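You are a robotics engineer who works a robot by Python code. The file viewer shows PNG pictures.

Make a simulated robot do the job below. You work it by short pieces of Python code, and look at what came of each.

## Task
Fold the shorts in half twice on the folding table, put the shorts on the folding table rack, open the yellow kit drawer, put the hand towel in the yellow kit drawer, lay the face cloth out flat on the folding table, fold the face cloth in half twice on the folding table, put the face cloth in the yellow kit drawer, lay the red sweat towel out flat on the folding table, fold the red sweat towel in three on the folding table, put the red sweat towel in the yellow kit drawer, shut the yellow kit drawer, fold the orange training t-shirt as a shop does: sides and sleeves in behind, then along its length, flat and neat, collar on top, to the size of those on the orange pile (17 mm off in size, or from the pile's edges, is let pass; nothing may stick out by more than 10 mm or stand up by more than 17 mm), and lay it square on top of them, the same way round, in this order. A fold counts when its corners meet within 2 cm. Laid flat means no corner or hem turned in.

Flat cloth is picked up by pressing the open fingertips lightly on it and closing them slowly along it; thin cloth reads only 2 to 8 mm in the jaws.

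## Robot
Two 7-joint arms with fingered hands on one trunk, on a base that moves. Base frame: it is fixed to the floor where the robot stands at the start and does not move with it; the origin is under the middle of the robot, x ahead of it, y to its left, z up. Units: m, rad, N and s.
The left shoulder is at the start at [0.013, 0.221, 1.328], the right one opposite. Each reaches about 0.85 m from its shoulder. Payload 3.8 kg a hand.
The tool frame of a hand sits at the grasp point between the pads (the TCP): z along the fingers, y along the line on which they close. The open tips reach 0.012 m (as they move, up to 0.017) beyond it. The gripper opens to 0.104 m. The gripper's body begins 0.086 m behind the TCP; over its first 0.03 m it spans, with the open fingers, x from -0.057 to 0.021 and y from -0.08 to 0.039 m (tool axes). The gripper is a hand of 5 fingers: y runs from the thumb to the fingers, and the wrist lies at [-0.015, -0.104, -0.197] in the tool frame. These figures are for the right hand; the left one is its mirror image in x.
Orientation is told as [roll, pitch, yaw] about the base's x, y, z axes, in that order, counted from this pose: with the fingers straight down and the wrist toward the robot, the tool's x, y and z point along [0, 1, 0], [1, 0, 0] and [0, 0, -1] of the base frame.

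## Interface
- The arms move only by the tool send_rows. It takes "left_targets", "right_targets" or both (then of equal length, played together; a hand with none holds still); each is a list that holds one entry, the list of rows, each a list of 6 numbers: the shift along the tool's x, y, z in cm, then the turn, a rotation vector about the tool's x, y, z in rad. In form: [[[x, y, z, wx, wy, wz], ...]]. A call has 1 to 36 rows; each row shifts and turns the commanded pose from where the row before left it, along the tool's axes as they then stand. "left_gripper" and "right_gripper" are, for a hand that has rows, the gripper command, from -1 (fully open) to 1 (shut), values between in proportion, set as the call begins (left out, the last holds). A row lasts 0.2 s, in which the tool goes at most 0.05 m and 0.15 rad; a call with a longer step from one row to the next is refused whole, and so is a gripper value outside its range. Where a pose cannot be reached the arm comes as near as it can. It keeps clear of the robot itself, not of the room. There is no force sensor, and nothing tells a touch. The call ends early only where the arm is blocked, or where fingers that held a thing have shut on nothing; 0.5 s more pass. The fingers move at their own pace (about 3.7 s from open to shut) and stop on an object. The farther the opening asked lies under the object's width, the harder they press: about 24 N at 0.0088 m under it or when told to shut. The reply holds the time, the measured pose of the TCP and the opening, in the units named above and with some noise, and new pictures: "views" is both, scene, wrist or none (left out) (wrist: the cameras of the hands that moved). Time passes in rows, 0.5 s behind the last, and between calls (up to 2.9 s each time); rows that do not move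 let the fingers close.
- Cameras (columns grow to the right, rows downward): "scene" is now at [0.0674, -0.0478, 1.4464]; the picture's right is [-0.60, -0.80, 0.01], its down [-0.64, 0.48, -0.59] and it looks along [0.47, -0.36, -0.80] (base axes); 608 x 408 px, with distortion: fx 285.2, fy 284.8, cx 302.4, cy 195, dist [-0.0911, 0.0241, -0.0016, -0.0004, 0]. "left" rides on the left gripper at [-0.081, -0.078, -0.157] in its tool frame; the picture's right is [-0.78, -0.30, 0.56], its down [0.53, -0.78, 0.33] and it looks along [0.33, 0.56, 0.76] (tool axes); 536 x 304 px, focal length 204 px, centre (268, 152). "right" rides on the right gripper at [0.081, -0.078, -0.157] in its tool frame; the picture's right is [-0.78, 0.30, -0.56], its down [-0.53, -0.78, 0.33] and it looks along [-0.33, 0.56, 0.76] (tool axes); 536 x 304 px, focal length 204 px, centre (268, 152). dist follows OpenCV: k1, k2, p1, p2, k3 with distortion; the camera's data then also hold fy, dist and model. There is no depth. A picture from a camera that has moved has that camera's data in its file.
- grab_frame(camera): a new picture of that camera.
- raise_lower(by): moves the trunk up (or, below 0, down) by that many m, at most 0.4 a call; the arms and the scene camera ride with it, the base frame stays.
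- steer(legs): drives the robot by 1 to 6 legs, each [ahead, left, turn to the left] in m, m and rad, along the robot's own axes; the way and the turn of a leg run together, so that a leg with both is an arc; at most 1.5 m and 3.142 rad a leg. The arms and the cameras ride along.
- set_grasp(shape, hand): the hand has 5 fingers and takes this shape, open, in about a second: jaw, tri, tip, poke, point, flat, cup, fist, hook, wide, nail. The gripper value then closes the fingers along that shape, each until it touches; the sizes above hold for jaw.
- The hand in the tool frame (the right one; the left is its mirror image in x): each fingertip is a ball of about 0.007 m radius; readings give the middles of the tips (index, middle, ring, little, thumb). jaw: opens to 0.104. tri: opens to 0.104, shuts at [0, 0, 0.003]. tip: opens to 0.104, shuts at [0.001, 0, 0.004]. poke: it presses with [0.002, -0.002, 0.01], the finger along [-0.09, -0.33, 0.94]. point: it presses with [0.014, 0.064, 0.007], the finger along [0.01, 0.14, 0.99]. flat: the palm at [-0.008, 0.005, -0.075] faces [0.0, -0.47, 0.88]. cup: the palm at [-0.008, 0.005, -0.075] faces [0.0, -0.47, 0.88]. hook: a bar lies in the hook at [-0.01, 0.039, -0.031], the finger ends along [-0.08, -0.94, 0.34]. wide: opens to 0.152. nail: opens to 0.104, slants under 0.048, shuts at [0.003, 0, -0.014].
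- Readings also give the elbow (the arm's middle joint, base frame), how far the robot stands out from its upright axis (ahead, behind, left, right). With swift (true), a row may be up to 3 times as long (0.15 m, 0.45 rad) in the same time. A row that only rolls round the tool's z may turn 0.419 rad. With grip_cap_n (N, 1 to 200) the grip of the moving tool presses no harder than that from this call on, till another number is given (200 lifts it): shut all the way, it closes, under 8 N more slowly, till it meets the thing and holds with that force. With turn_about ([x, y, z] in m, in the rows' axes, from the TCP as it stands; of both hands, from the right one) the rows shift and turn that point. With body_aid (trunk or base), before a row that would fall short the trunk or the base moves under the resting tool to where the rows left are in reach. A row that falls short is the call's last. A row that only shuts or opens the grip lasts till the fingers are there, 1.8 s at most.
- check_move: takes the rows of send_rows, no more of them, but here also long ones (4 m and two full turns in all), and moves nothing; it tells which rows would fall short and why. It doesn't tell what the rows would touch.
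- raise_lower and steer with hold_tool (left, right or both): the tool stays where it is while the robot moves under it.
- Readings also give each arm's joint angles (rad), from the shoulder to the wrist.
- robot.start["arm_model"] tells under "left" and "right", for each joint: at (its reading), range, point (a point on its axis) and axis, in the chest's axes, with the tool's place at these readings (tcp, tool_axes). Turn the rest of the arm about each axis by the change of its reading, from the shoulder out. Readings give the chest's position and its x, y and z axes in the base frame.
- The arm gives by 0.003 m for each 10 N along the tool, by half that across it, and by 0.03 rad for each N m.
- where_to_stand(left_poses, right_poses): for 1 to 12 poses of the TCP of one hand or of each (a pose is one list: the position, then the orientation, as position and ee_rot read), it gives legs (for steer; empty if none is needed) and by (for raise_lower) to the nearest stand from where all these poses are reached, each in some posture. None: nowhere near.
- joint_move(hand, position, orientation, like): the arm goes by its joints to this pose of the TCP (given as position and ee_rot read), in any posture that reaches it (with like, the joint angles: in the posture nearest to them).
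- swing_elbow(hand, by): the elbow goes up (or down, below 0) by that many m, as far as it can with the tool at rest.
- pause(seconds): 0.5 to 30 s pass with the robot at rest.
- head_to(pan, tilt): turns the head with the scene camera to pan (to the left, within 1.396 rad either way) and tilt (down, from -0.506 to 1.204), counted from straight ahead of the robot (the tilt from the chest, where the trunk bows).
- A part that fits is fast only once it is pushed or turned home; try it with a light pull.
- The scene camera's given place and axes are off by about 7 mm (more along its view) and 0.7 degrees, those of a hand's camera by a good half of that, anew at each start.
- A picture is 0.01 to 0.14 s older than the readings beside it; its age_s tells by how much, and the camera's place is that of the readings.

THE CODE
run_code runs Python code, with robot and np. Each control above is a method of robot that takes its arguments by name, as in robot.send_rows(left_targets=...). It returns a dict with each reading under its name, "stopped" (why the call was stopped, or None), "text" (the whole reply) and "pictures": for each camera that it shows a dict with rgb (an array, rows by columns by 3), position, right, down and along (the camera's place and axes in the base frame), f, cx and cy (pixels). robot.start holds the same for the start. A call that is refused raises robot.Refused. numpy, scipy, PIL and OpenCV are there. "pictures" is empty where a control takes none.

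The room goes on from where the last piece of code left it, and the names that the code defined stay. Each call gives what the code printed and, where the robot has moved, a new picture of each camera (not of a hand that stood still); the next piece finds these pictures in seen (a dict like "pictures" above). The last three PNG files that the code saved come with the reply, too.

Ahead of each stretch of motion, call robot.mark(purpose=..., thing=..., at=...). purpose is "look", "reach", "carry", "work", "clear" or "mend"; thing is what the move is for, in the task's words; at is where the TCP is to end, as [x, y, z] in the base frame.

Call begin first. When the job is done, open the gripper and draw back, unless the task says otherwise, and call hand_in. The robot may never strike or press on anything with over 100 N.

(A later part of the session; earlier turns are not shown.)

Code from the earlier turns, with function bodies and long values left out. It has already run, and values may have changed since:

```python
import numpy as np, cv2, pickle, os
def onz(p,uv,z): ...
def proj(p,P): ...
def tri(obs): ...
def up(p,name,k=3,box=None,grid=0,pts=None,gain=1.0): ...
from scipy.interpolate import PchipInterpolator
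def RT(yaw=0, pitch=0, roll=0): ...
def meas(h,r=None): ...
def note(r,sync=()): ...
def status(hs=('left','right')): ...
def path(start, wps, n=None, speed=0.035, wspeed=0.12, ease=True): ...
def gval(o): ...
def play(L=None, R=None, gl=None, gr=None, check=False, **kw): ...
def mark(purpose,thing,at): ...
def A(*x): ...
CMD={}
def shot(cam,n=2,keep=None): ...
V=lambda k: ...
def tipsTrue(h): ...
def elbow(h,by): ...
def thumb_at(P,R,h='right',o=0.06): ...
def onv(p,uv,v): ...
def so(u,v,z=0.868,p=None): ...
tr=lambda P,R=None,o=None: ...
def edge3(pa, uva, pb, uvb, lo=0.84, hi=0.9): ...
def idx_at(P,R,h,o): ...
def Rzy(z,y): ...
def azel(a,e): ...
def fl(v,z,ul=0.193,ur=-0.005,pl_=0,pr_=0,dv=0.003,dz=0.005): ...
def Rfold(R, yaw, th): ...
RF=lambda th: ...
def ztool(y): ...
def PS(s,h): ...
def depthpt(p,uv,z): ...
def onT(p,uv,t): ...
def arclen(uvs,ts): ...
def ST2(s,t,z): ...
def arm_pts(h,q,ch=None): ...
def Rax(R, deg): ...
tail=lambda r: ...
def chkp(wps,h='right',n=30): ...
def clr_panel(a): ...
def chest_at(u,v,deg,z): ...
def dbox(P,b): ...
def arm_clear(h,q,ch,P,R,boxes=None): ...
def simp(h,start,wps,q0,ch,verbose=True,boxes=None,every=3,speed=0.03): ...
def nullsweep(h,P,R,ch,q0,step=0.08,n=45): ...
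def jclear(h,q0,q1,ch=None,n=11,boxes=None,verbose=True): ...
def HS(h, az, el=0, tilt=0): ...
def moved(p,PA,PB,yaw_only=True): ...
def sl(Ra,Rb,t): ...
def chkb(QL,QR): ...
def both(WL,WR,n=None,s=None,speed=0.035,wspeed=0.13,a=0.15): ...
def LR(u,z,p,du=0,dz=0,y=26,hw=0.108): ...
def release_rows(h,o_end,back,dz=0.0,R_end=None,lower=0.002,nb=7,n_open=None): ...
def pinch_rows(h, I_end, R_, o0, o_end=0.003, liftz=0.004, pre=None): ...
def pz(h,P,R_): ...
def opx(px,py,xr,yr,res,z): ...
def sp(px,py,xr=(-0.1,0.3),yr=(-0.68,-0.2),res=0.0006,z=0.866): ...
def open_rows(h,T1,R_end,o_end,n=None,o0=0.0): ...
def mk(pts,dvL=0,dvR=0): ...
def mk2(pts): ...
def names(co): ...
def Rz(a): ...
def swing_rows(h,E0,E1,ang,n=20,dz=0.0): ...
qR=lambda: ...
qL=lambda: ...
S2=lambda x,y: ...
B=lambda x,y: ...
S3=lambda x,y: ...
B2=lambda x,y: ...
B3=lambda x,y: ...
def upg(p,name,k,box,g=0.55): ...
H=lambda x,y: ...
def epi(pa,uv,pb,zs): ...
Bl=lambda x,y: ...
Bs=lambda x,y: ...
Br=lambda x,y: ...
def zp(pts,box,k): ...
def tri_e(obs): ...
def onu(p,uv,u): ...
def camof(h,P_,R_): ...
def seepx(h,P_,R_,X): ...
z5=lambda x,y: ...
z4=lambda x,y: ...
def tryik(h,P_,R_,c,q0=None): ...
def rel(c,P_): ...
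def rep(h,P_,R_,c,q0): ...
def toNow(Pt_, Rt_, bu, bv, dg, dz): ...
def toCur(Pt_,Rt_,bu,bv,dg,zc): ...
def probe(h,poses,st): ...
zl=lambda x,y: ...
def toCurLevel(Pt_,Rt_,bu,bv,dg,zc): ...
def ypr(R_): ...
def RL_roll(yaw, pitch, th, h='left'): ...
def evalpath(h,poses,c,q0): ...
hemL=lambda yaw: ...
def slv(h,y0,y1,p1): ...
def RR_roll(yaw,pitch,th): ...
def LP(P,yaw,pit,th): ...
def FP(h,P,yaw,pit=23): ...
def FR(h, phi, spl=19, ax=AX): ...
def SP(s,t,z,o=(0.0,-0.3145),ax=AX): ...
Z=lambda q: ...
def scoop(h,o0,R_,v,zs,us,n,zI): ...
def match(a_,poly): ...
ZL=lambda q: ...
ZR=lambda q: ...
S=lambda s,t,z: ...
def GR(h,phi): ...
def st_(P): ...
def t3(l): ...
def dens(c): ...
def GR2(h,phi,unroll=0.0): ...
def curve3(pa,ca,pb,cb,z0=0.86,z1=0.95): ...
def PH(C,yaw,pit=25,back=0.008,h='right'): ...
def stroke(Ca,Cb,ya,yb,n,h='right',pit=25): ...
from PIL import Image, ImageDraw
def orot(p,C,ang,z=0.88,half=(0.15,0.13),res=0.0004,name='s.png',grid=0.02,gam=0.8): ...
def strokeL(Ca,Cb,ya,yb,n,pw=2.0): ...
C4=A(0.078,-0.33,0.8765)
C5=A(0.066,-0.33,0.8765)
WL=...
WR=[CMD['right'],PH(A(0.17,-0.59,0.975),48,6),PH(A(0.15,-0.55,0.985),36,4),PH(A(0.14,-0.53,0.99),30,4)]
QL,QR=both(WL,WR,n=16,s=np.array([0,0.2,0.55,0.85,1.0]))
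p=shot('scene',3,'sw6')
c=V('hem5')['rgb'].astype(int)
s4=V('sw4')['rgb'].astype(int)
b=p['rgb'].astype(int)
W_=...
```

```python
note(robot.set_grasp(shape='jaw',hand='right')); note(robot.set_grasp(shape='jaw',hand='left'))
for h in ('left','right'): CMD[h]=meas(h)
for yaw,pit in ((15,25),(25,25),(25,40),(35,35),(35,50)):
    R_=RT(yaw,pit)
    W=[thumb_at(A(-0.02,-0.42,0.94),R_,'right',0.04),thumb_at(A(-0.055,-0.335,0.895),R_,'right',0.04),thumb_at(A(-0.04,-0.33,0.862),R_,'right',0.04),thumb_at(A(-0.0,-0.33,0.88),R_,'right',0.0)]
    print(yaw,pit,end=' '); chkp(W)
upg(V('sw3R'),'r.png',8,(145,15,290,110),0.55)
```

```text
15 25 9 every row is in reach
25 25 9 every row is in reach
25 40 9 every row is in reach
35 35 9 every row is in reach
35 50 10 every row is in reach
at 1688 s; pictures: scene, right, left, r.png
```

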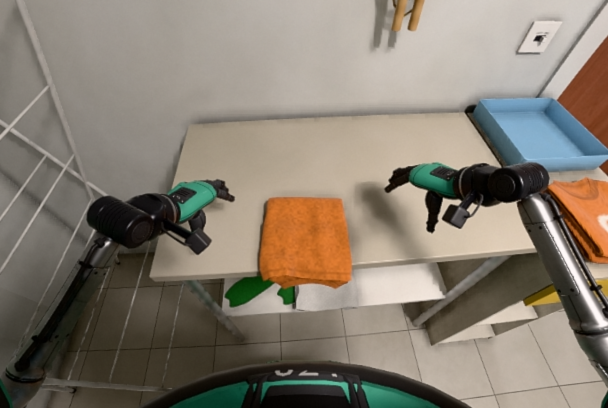

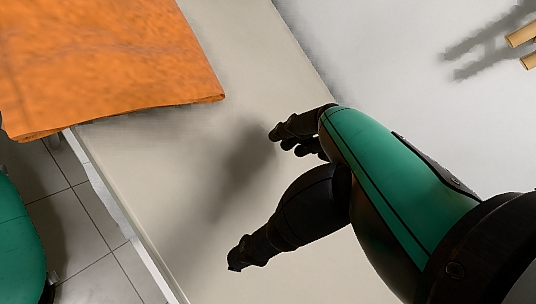

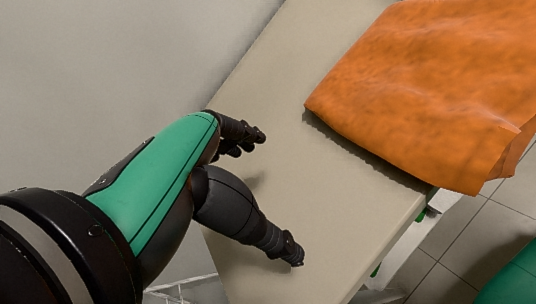

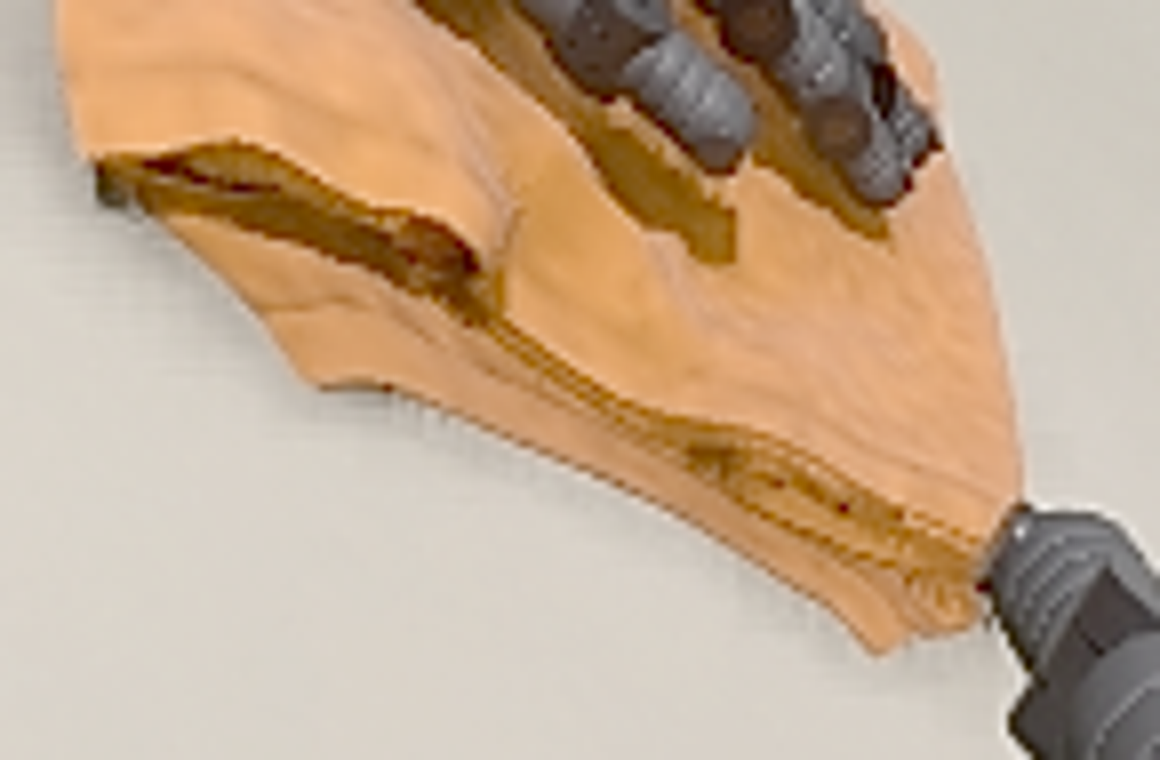

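```python
R0=RT(20,45)
W=[thumb_at(A(-0.03,-0.45,0.925),RT(25,25),'right',0.07),thumb_at(A(-0.06,-0.36,0.90),RT(21,42),'right',0.04),thumb_at(A(-0.062,-0.335,0.885),R0,'right',0.04)]
if chkp(W):
    play(R=path(CMD['right'],W,n=14),gr=gval(0.04)); status(); print(tipsTrue('right'))
    pR=shot('right',2,'un0R'); pL=shot('left',2,'un0L'); pS=shot('scene',3,'un0')
    upg(pR,'r.png',4,(60,30,340,260),0.6); upg(pL,'l.png',6,(420,40,536,210),0.6); up(pS,'s.png',8,(245,220,370,320),grid=10)
```

```text
7 every row is in reach
t 1695.6 base [-0.3327 -0.2967 -0.0745] chest [-0.3544 -0.2962  1.2926] trunk [-0.363, 0.094] out [0.48, 0.36, 0.44, 0.4]
  left [ 0.082  -0.147   0.9318] err [ 0.   0.  -0.1] mm [0. 0. 0.] open 0.1038 q [-0.202, 0.531, -0.136, 2.251, 0.435, -1.096, 0.089] elb [-0.316   0.068   1.0379]
  right [-0.0463 -0.3282  0.9049] err [1.1143 1.1161 0.6471] mm [ 0.002  0.004 -0.001] open 0.0396 q [-0.634, 0.438, -0.621, 2.149, -1.77, -0.333, 1.744] elb [-0.4857 -0.6172  1.062 ]
[[-0.0266 -0.3131  0.9236]
 [-0.0201 -0.3295  0.9223]
 [-0.0165 -0.346   0.9262]
 [-0.018  -0.3629  0.9358]
 [-0.0621 -0.3328  0.8848]]
at 1696 s; pictures: scene, right, r.png, l.png, s.png
```

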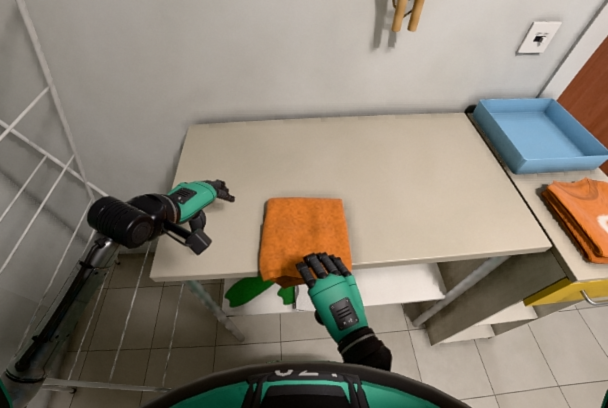

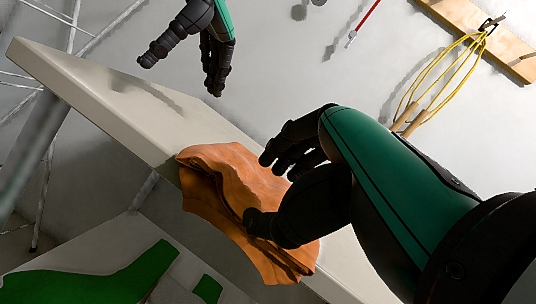

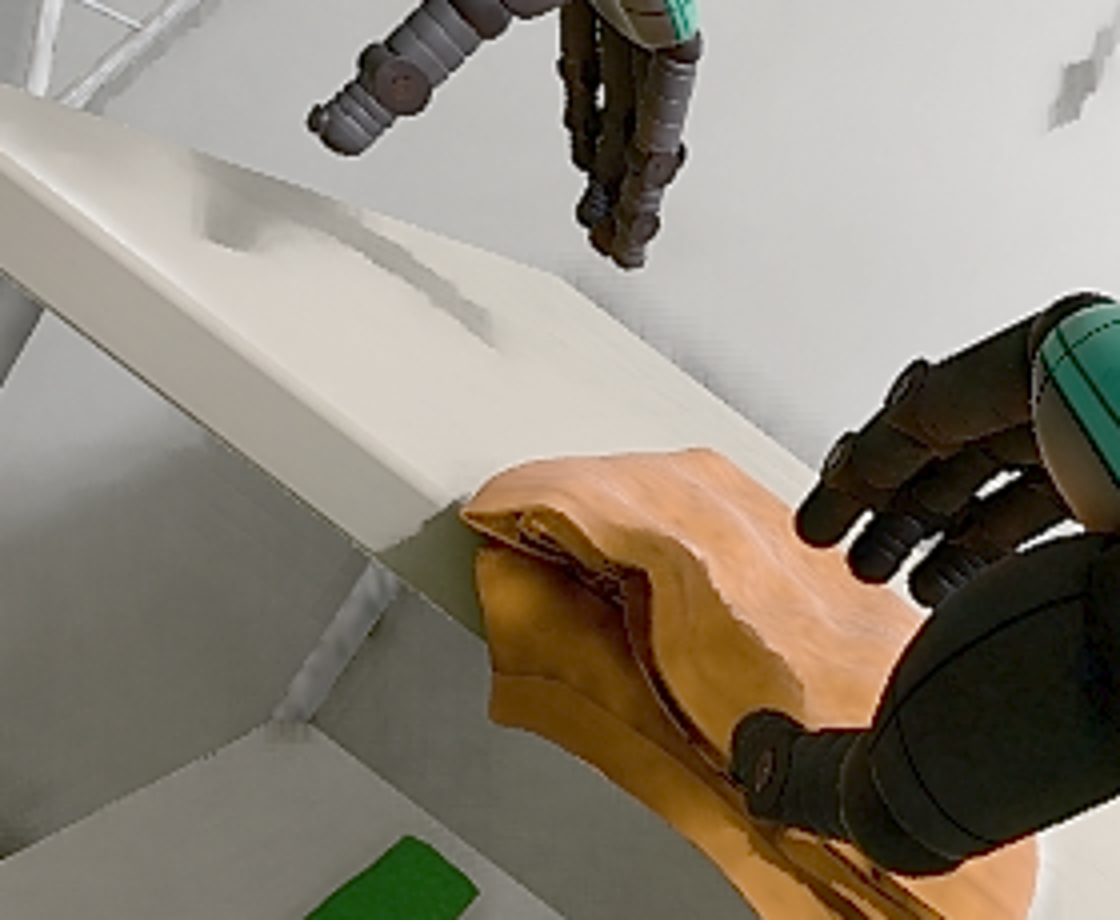

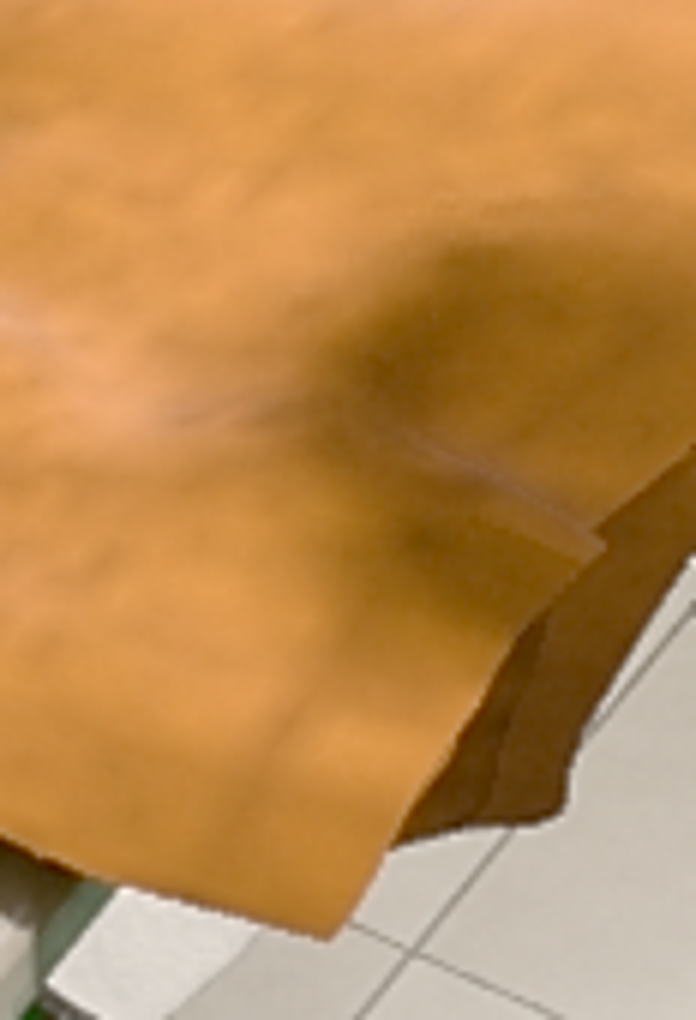

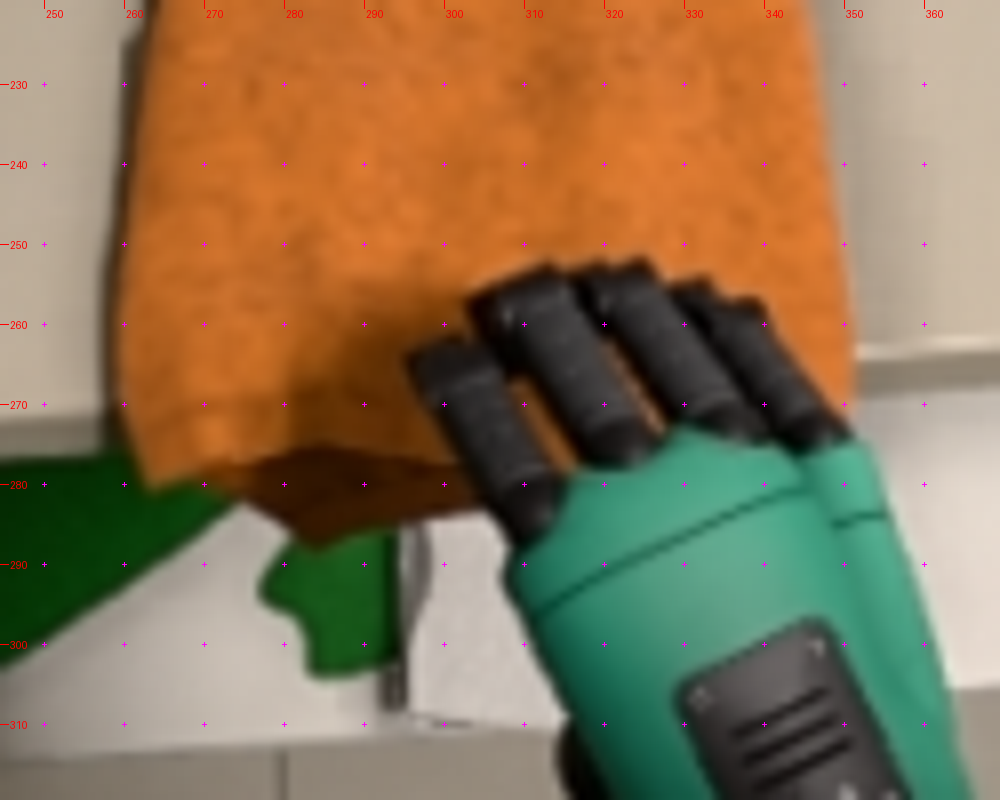

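```python
def curve3T(pa,ca,pb,cb,z0=0.82,z1=0.91):
    db=dens(np.array(cb,float)); out=[]
    for uv in ca:
        best=None
        for z in np.arange(z0,z1,0.0005):
            P=onz(pa,uv,z); e=np.linalg.norm(db-np.array(proj(pb,P)).ravel()[:2],axis=1).min()
            if best is None or e<best[0]: best=(e,P)
        print(uv,np.round(best[1],4),round(best[0],1)); out.append(best[1])
    return out
p5=V('sw5')
print('hem'); curve3T(pR,[(221,174),(222.5,188),(227,202),(235,214),(243,222),(262,241),(280,254)],p5,[(275,276),(285,274.7),(295,276.5),(305,277.6),(320,279),(335,280.2),(349,280.3)])
print('collar'); curve3T(pR,[(183.5,210),(205,221),(222,236),(240,255),(255,272),(265,284)],p5,[(284,288.7),(290,286),(298,284),(311,282.5),(322,284),(329,286.3),(334.5,288.3)])
upg(pR,'r.png',7,(165,135,330,295),0.55)
```

```text
hem
(221, 174) [-0.0236 -0.2878  0.884 ] 0.2
(222.5, 188) [-0.0209 -0.2972  0.872 ] 0.0
(227, 202) [-0.0201 -0.3096  0.8625] 0.1
(235, 214) [-0.0213 -0.3238  0.858 ] 0.2
(243, 222) [-0.0225 -0.3353  0.857 ] 0.1
(262, 241) [-0.0269 -0.3618  0.8555] 0.1
(280, 254) [-0.0311 -0.3826  0.8585] 0.1
collar
(183.5, 210) [-0.033  -0.2802  0.834 ] 0.0
(205, 221) [-0.0264 -0.3036  0.8345] 0.1
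(222, 236) [-0.0228 -0.3271  0.8305] 0.1
(240, 255) [-0.0245 -0.354   0.827 ] 0.0
(255, 272) [-0.0323 -0.3748  0.8275] 0.1
(265, 284) [-0.0388 -0.3876  0.8285] 0.8
at 1696 s; pictures: r.png
```

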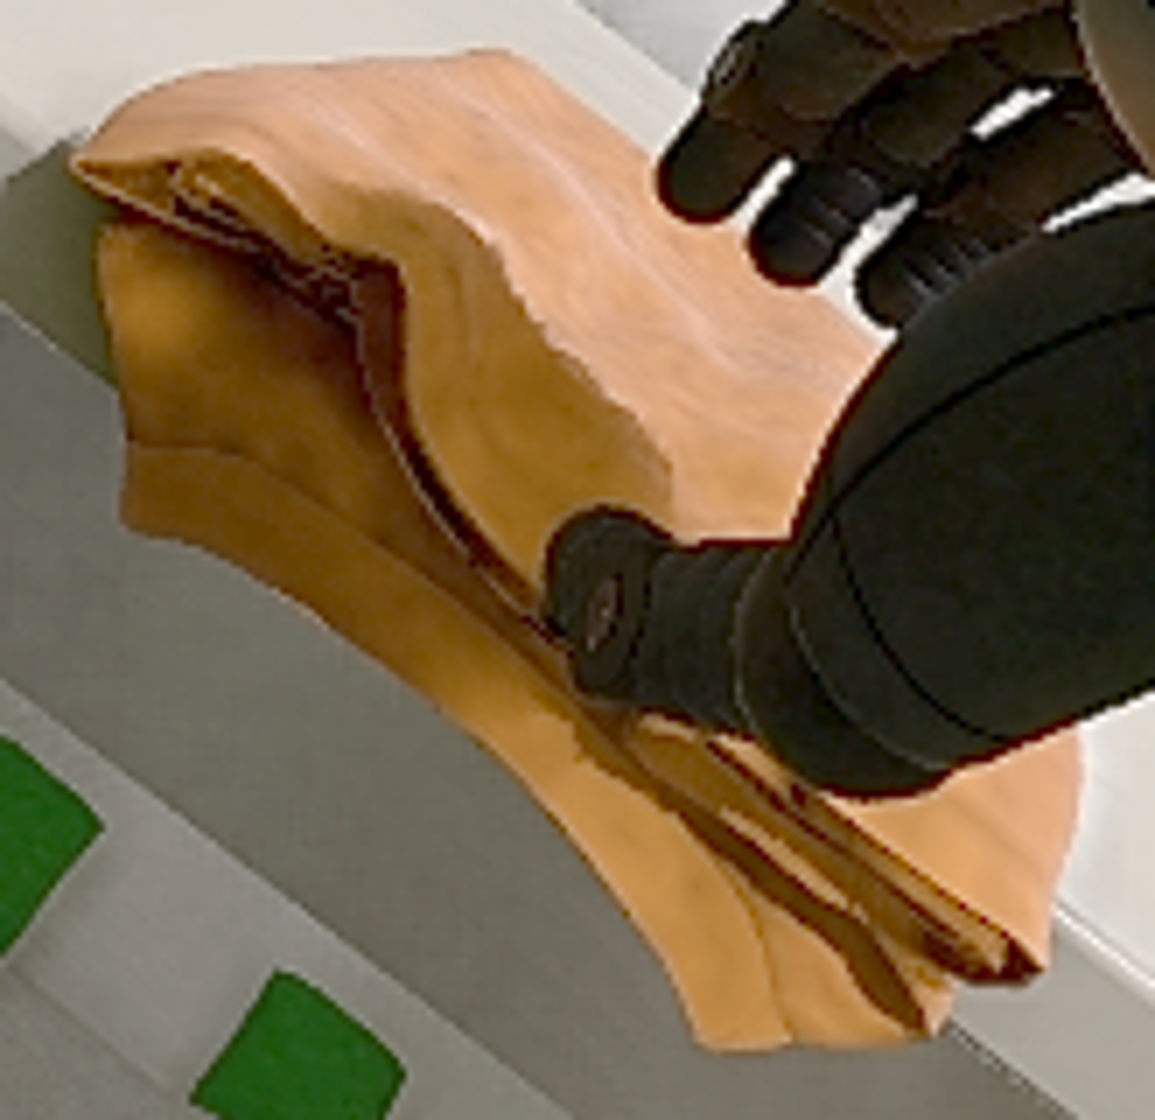

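```python
AX2=-3
def FQ(h,phi,spl=23): return FR(h,phi,spl=spl,ax=AX2)
vL,vR=-0.275,-0.371
def TT(h,u,v,z,phi=5,o=0.04): return thumb_at(A(u,v,z),FQ(h,phi),h,o)
WL=[thumb_at(A(-0.01,-0.17,0.925),RT(-26,25),'left',0.08),TT('left',-0.055,-0.24,0.895,10,0.05),TT('left',-0.052,vL,0.862)]
WR=[TT('right',-0.062,-0.348,0.880,8),TT('right',-0.060,-0.362,0.868,6),TT('right',-0.055,vR,0.850)]
QL,QR=both(WL,WR,n=16)
SL=[TT('left',-0.024,vL,0.856),TT('left',-0.012,vL,0.878)]; SR=[TT('right',-0.024,vR,0.843),TT('right',-0.012,vR,0.878)]
if chkb(QL+SL,QR+SR):
    play(L=QL,R=QR,gl=gval(0.04)); status(); print(tipsTrue('left')[4],tipsTrue('right')[4])
    pR=shot('right',2,'un1R'); pL=shot('left',2,'un1L')
    upg(pR,'r.png',5,(120,90,330,290),0.55); upg(pL,'l.png',5,(206,90,416,290),0.55)
```

```text
left max step 2.86 0.062
right max step 3.7 0.015
['every row is in reach']
t 1699.2 base [-0.3327 -0.2967 -0.0745] chest [-0.3547 -0.2963  1.2926] trunk [-0.363, 0.094] out [0.34, 0.36, 0.32, 0.46]
  left [-0.0375 -0.2816  0.8861] err [-0.5685 -0.0006 -0.2826] mm [-0.002 -0.004 -0.003] open 0.04 q [-0.784, 0.176, -0.36, 2.025, -0.012, 0.318, -0.096] elb [-0.4853 -0.0239  1.0718]
  right [-0.0412 -0.3677  0.8722] err [0.0231 0.2398 0.779 ] mm [ 0.002  0.006 -0.002] open 0.0396 q [-0.461, 0.663, -0.752, 1.984, -2.011, -0.588, 2.244] elb [-0.4362 -0.6766  1.067 ]
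[-0.053  -0.2754  0.8623] [-0.0552 -0.3712  0.8501]
at 1699 s; pictures: scene, right, left, r.png, l.png
```

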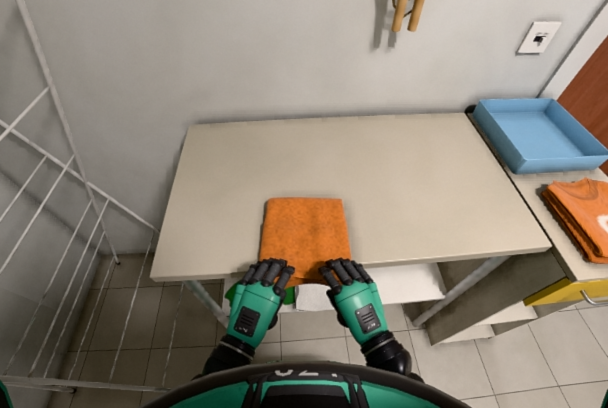

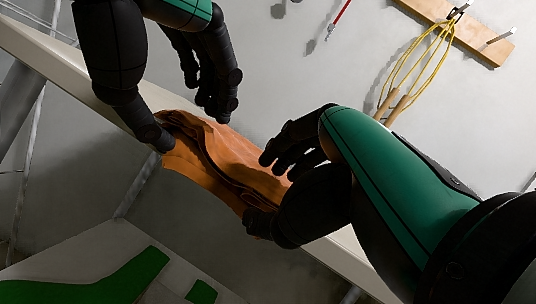

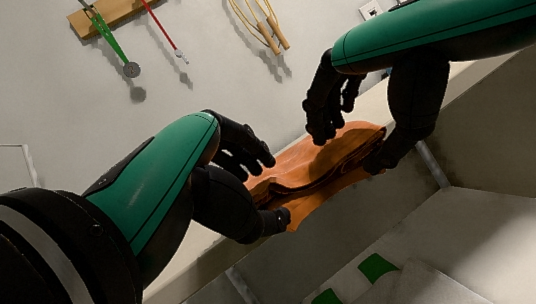

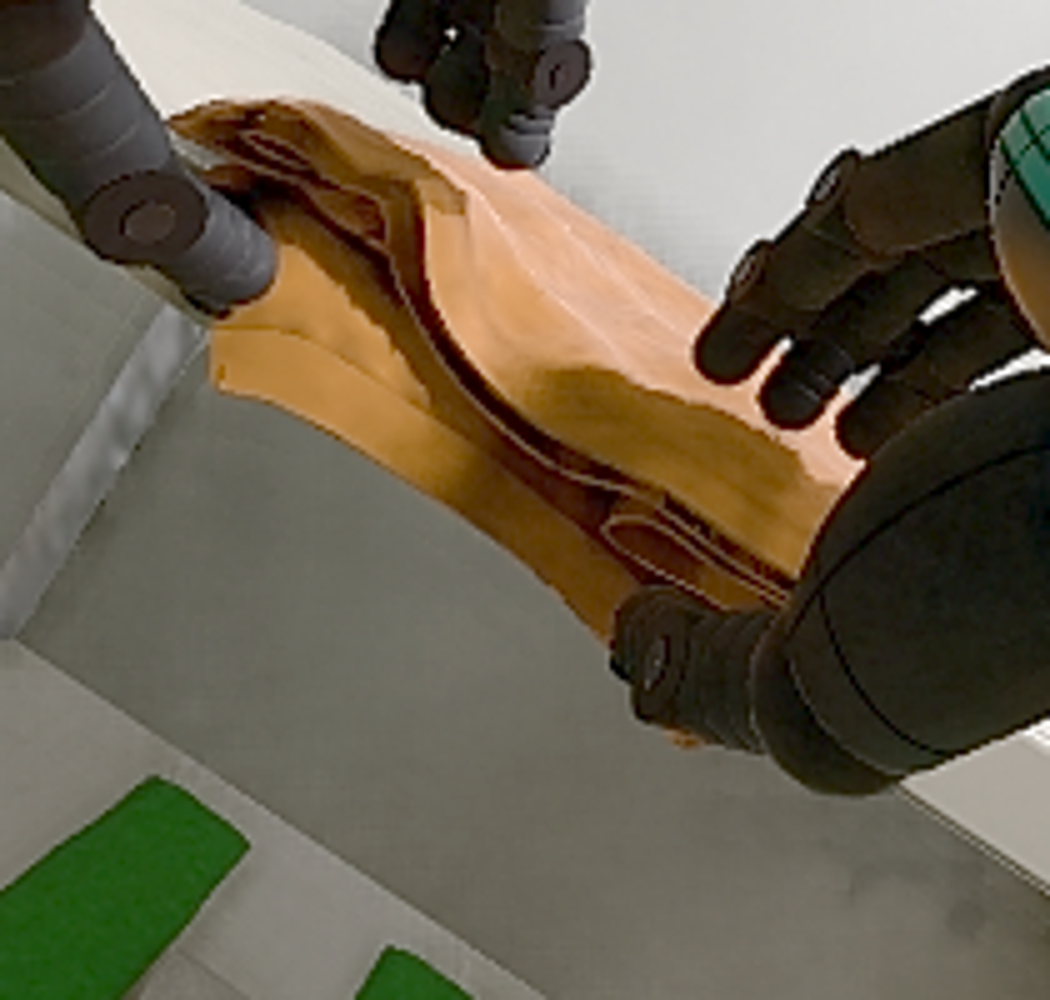

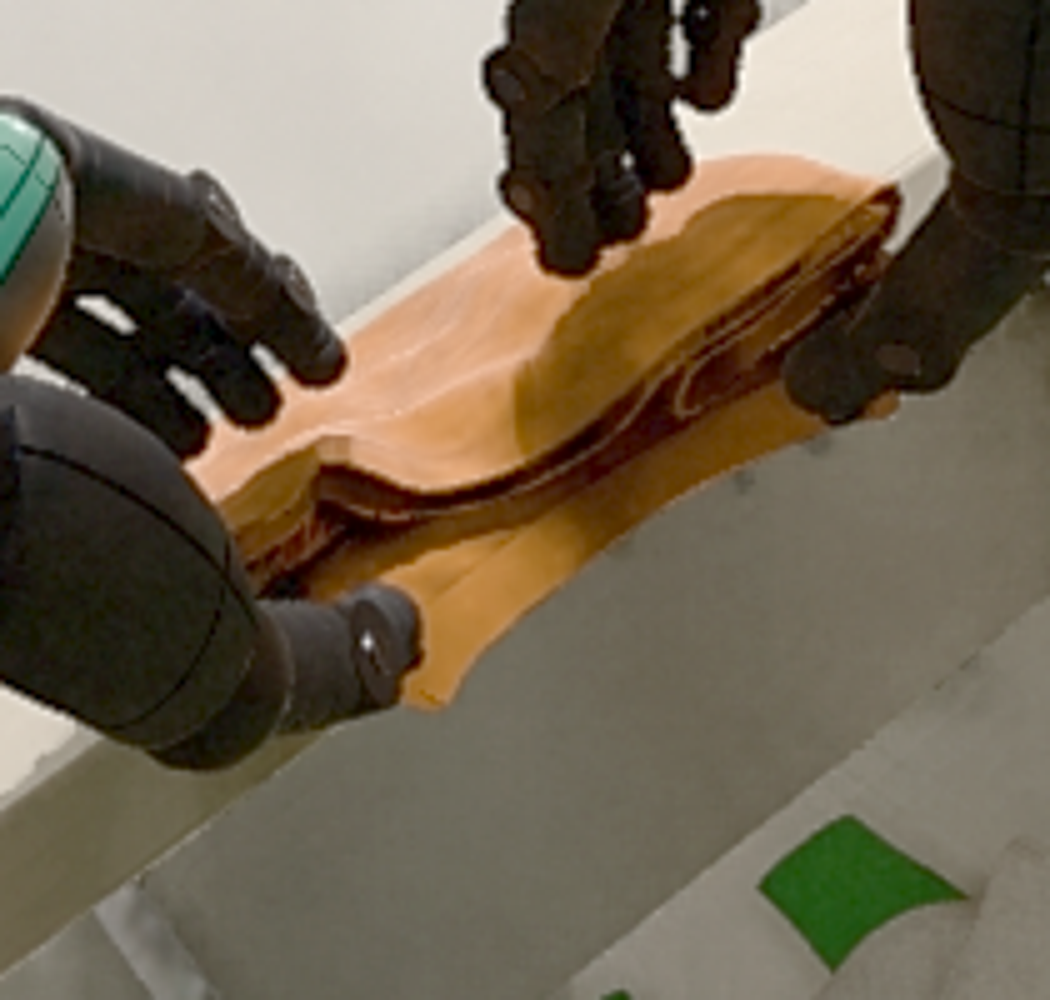

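```python
print(tri([(pR,(240.5,196)),(pL,(341.5,171))]))
print('R flap bottom'); curve3T(pL,[(343,173),(352,167),(362,160),(372,152),(382,139)],pR,[(241,198),(250,204),(264,211),(290,226),(320,243)])
print('L flap bottom'); curve3T(pR,[(197,139),(188,133),(178,126),(165,120)],pL,[(279,193),(272,198),(258,206),(230,222),(200,238)])
print('collar seam'); curve3T(pR,[(165,156),(180,157),(195,165),(210,177),(225,189)],pL,[(275,212),(290,208),(310,197),(330,184),(345,175),(370,165)])
```

```text
(array([-0.0229, -0.3552,  0.8502]), [array([ 0.4, -0.5]), array([0.4, 0.5])])
R flap bottom
(343, 173) [-0.0187 -0.357   0.8465] 0.2
(352, 167) [-0.0358 -0.3618  0.8525] 0.1
(362, 160) [-0.0483 -0.3683  0.857 ] 0.1
(372, 152) [-0.0588 -0.375   0.8615] 0.1
(382, 139) [-0.0145 -0.4193  0.85  ] 0.1
L flap bottom
(197, 139) [-0.0168 -0.2871  0.871 ] 1.8
(188, 133) [-0.0428 -0.2864  0.8765] 0.5
(178, 126) [-0.0537 -0.2806  0.879 ] 0.1
(165, 120) [ 0.0521 -0.2137  0.8535] 2.8
collar seam
(165, 156) [-0.143  -0.3226  0.8855] 8.0
(180, 157) [-0.1357 -0.3251  0.886 ] 0.6
(195, 165) [-0.0022 -0.2956  0.843 ] 0.0
(210, 177) [-0.0431 -0.3236  0.855 ] 0.0
(225, 189) [-0.0196 -0.3385  0.8455] 0.0
at 1699 s; pictures: none, as the robot has not moved
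```

```python
WL=[TT('left',-0.036,vL,0.858),TT('left',-0.022,vL,0.860),TT('left',-0.019,vL,0.868),TT('left',-0.015,vL,0.876),TT('left',-0.009,vL,0.881)]
WR=[TT('right',-0.038,vR,0.838,5,0.047),TT('right',-0.0215,vR,0.837,5,0.048),TT('right',-0.019,vR,0.850,5,0.048),TT('right',-0.018,vR,0.868,5,0.048),TT('right',-0.012,vR,0.880,5,0.048)]
QL,QR=both(WL,WR,n=16,s=np.array([0,0.25,0.48,0.66,0.85,1.0]))
if chkb(QL,QR):
    mark('mend','orange training t-shirt',WR[-1][0])
    play(L=QL,R=QR,gr=gval(0.048)); status(); print(tipsTrue('left')[4],tipsTrue('right')[4])
    pR=shot('right',2,'un2R'); pL=shot('left',2,'un2L')
    upg(pR,'r.png',5,(120,90,330,290),0.55); upg(pL,'l.png',5,(206,90,416,290),0.55)
```

```text
left max step 0.53 0.0
right max step 0.73 0.0
['every row is in reach']
t 1702.6 base [-0.3327 -0.2967 -0.0745] chest [-0.3545 -0.296   1.2919] trunk [-0.363, 0.094] out [0.38, 0.36, 0.33, 0.44]
  left [ 0.0062 -0.28    0.9046] err [-0.7457  0.3694 -0.291 ] mm [-0.002 -0.001 -0.004] open 0.04 q [-0.674, 0.185, -0.347, 2.054, 0.009, 0.187, -0.059] elb [-0.4598 -0.0233  1.052 ]
  right [ 0.0045 -0.3667  0.9057] err [ 0.2465 -0.0187  0.7329] mm [ 0.001 -0.001 -0.002] open 0.047 q [-0.438, 0.585, -0.634, 2.056, -1.869, -0.414, 2.094] elb [-0.4333 -0.6589  1.054 ]
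[-0.0092 -0.2737  0.8806] [-0.0118 -0.3702  0.8807]
at 1703 s; pictures: scene, right, left, r.png, l.png
```

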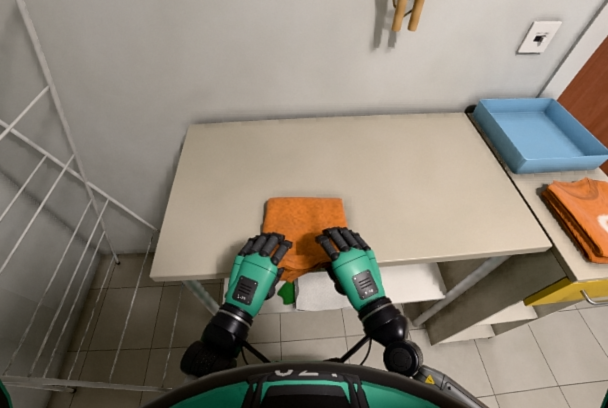

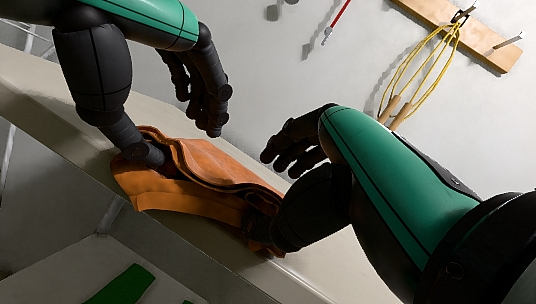

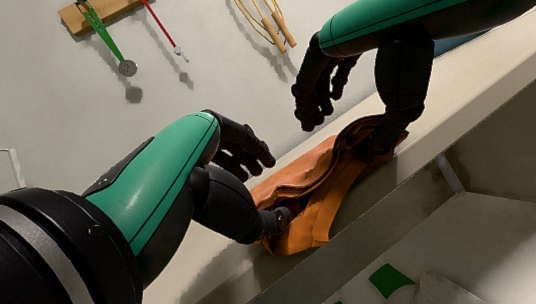

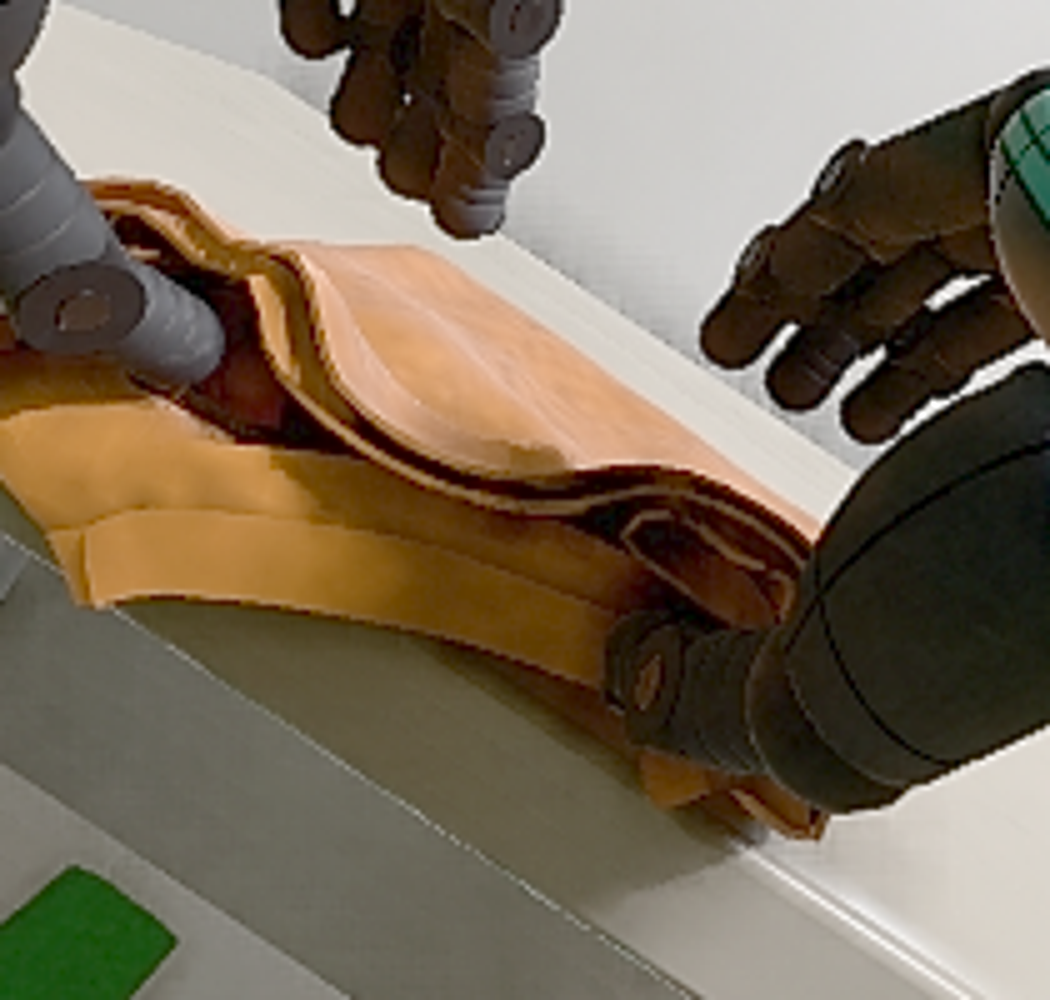

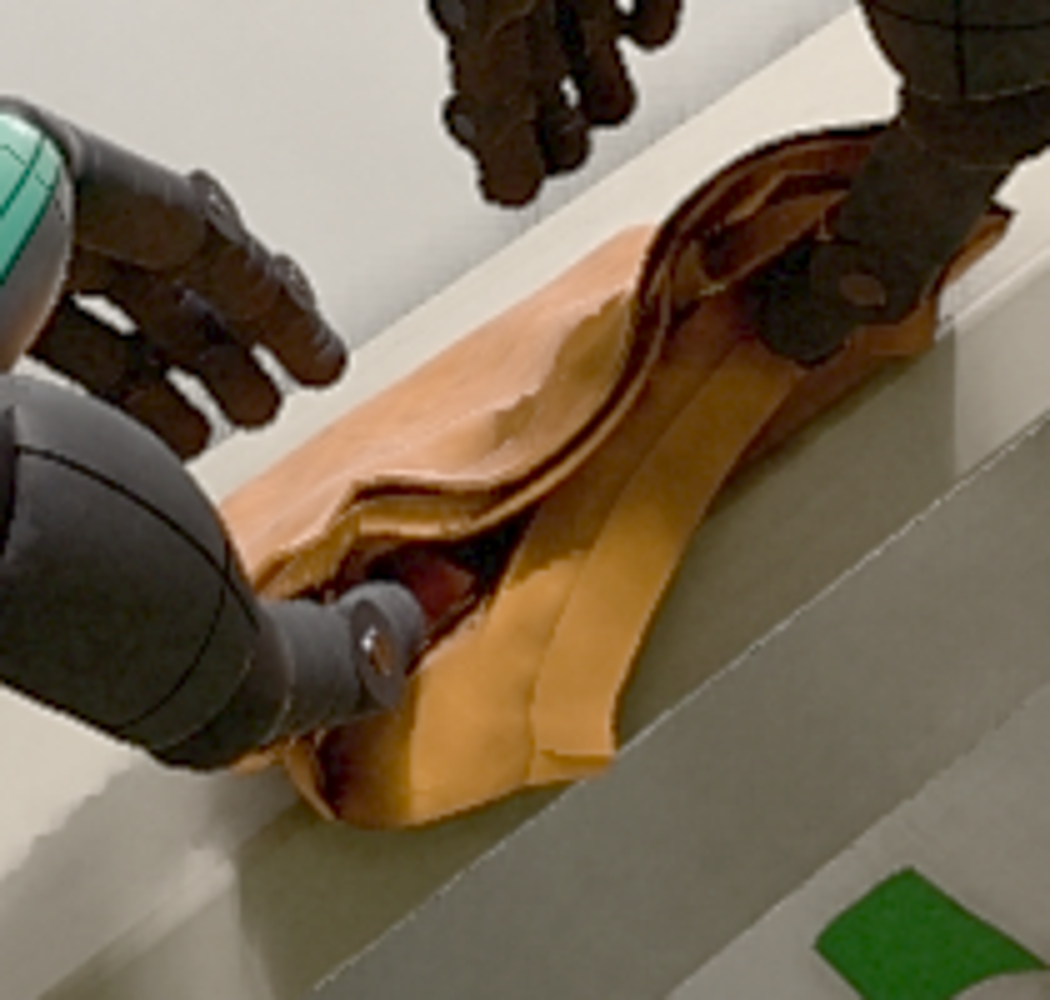

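```python
pR=shot('right',4,'un2R'); pL=shot('left',4,'un2L')
upg(pR,'r.png',10,(105,115,215,215),0.4); upg(pL,'l.png',10,(240,170,340,265),0.4)
print(tri([(pR,(178,140)),(pL,(277,186.5))]), tri([(pR,(178,172)),(pL,(300,208))]))
print(zp([A(-0.009,-0.274,0.888),A(0.0,-0.274,0.888)],(105,115,215,215),10) if False else '')
```

```text
(array([-0.0095, -0.2856,  0.9032]), [array([-0.1,  0.1]), array([-0.1, -0.1])]) (array([ 0.0091, -0.2935,  0.871 ]), [array([-1.9,  2.3]), array([-1.6, -2.3])])
at 1703 s; pictures: r.png, l.png
```

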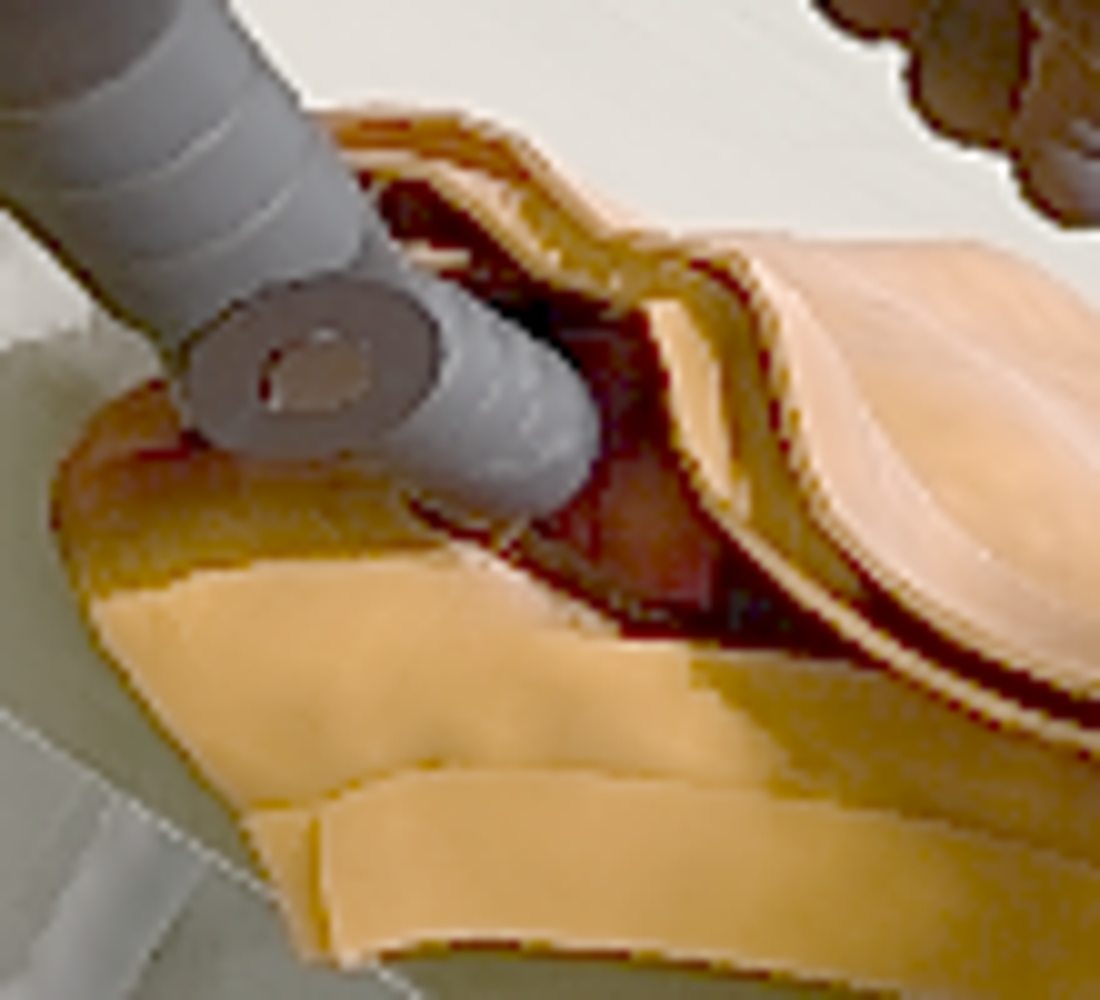

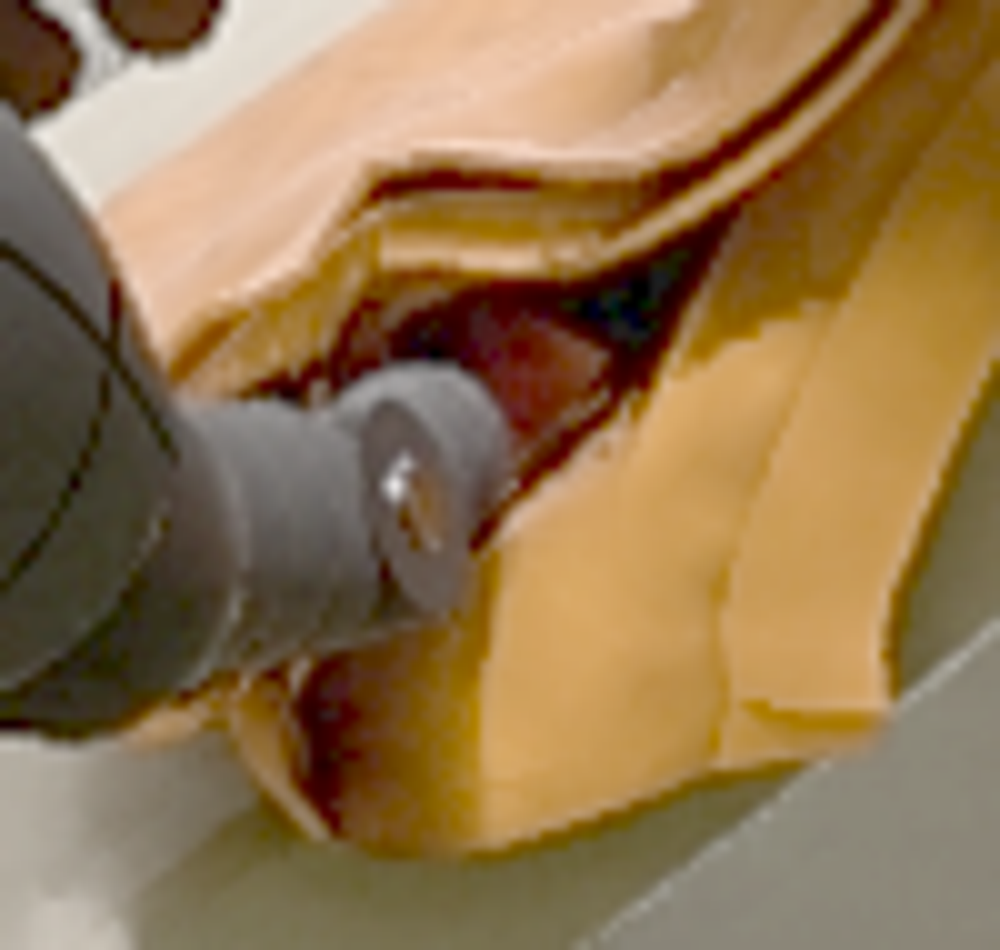

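```python
def close_rows(h,Ts,o0,R_,n):
    Ts=np.array(Ts); s=np.linspace(0,1,len(Ts)); f_=PchipInterpolator(s,Ts); rows=[]
    for k in range(n):
        o_=max(0.004,o0-max(0,0.0056*(k+1)-0.001)); rows.append(thumb_at(f_((k+1)/n),R_,h,o_))
    return rows
TLn=A(-0.009,vL,0.881); TRn=A(-0.012,vR,0.880)
play(L=path(CMD['left'],[TT('left',-0.012,vL-0.002,0.887),TT('left',-0.006,vL-0.003,0.890)],n=4),R=path(CMD['right'],[TT('right',-0.008,vR,0.882,5,0.044),TT('right',-0.006,vR,0.883,5,0.034)],n=4),gr=gval(0.034))
QL=close_rows('left',[A(-0.006,vL-0.003,0.890),A(0.004,vL-0.003,0.892),A(0.009,vL-0.003,0.894)],0.04,FQ('left',5),9)
QR=close_rows('right',[A(-0.006,vR,0.883),A(0.0,vR,0.885),A(0.003,vR,0.887)],0.034,FQ('right',5),9)
play(L=QL,R=QR,gl=1,gr=1); status(); print(tipsTrue('left'),tipsTrue('right'))
pR=shot('right',3,'un3R'); pL=shot('left',3,'un3L')
upg(pR,'r.png',5,(120,90,330,290),0.5); upg(pL,'l.png',5,(206,90,416,290),0.5)
```

```text
t 1706.3 base [-0.3327 -0.2967 -0.0745] chest [-0.3546 -0.2961  1.2919] trunk [-0.363, 0.094] out [0.37, 0.36, 0.33, 0.45]
  left [ 0.0137 -0.2788  0.9041] err [-0.5653  0.0175 -0.0885] mm [-0.002 -0.001 -0.004] open 0.0 q [-0.649, 0.187, -0.344, 2.044, 0.014, 0.178, -0.052] elb [-0.4534 -0.0222  1.0478]
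  right [ 0.0061 -0.3709  0.8949] err [0.1693 0.294  0.1954] mm [ 0.001 -0.002 -0.003] open 0.0 q [-0.408, 0.607, -0.66, 2.016, -1.899, -0.445, 2.154] elb [-0.4253 -0.6653  1.054 ]
[[ 0.0155 -0.2877  0.9035]
 [ 0.0241 -0.2719  0.9019]
 [ 0.024  -0.2551  0.9022]
 [ 0.0243 -0.2369  0.909 ]
 [ 0.0104 -0.2777  0.8939]] [[ 0.0125 -0.3612  0.8972]
 [ 0.0174 -0.3772  0.8973]
 [ 0.0177 -0.3941  0.8957]
 [ 0.0132 -0.4138  0.9042]
 [ 0.0035 -0.3699  0.8852]]
at 1706 s; pictures: scene, right, left, r.png, l.png
```

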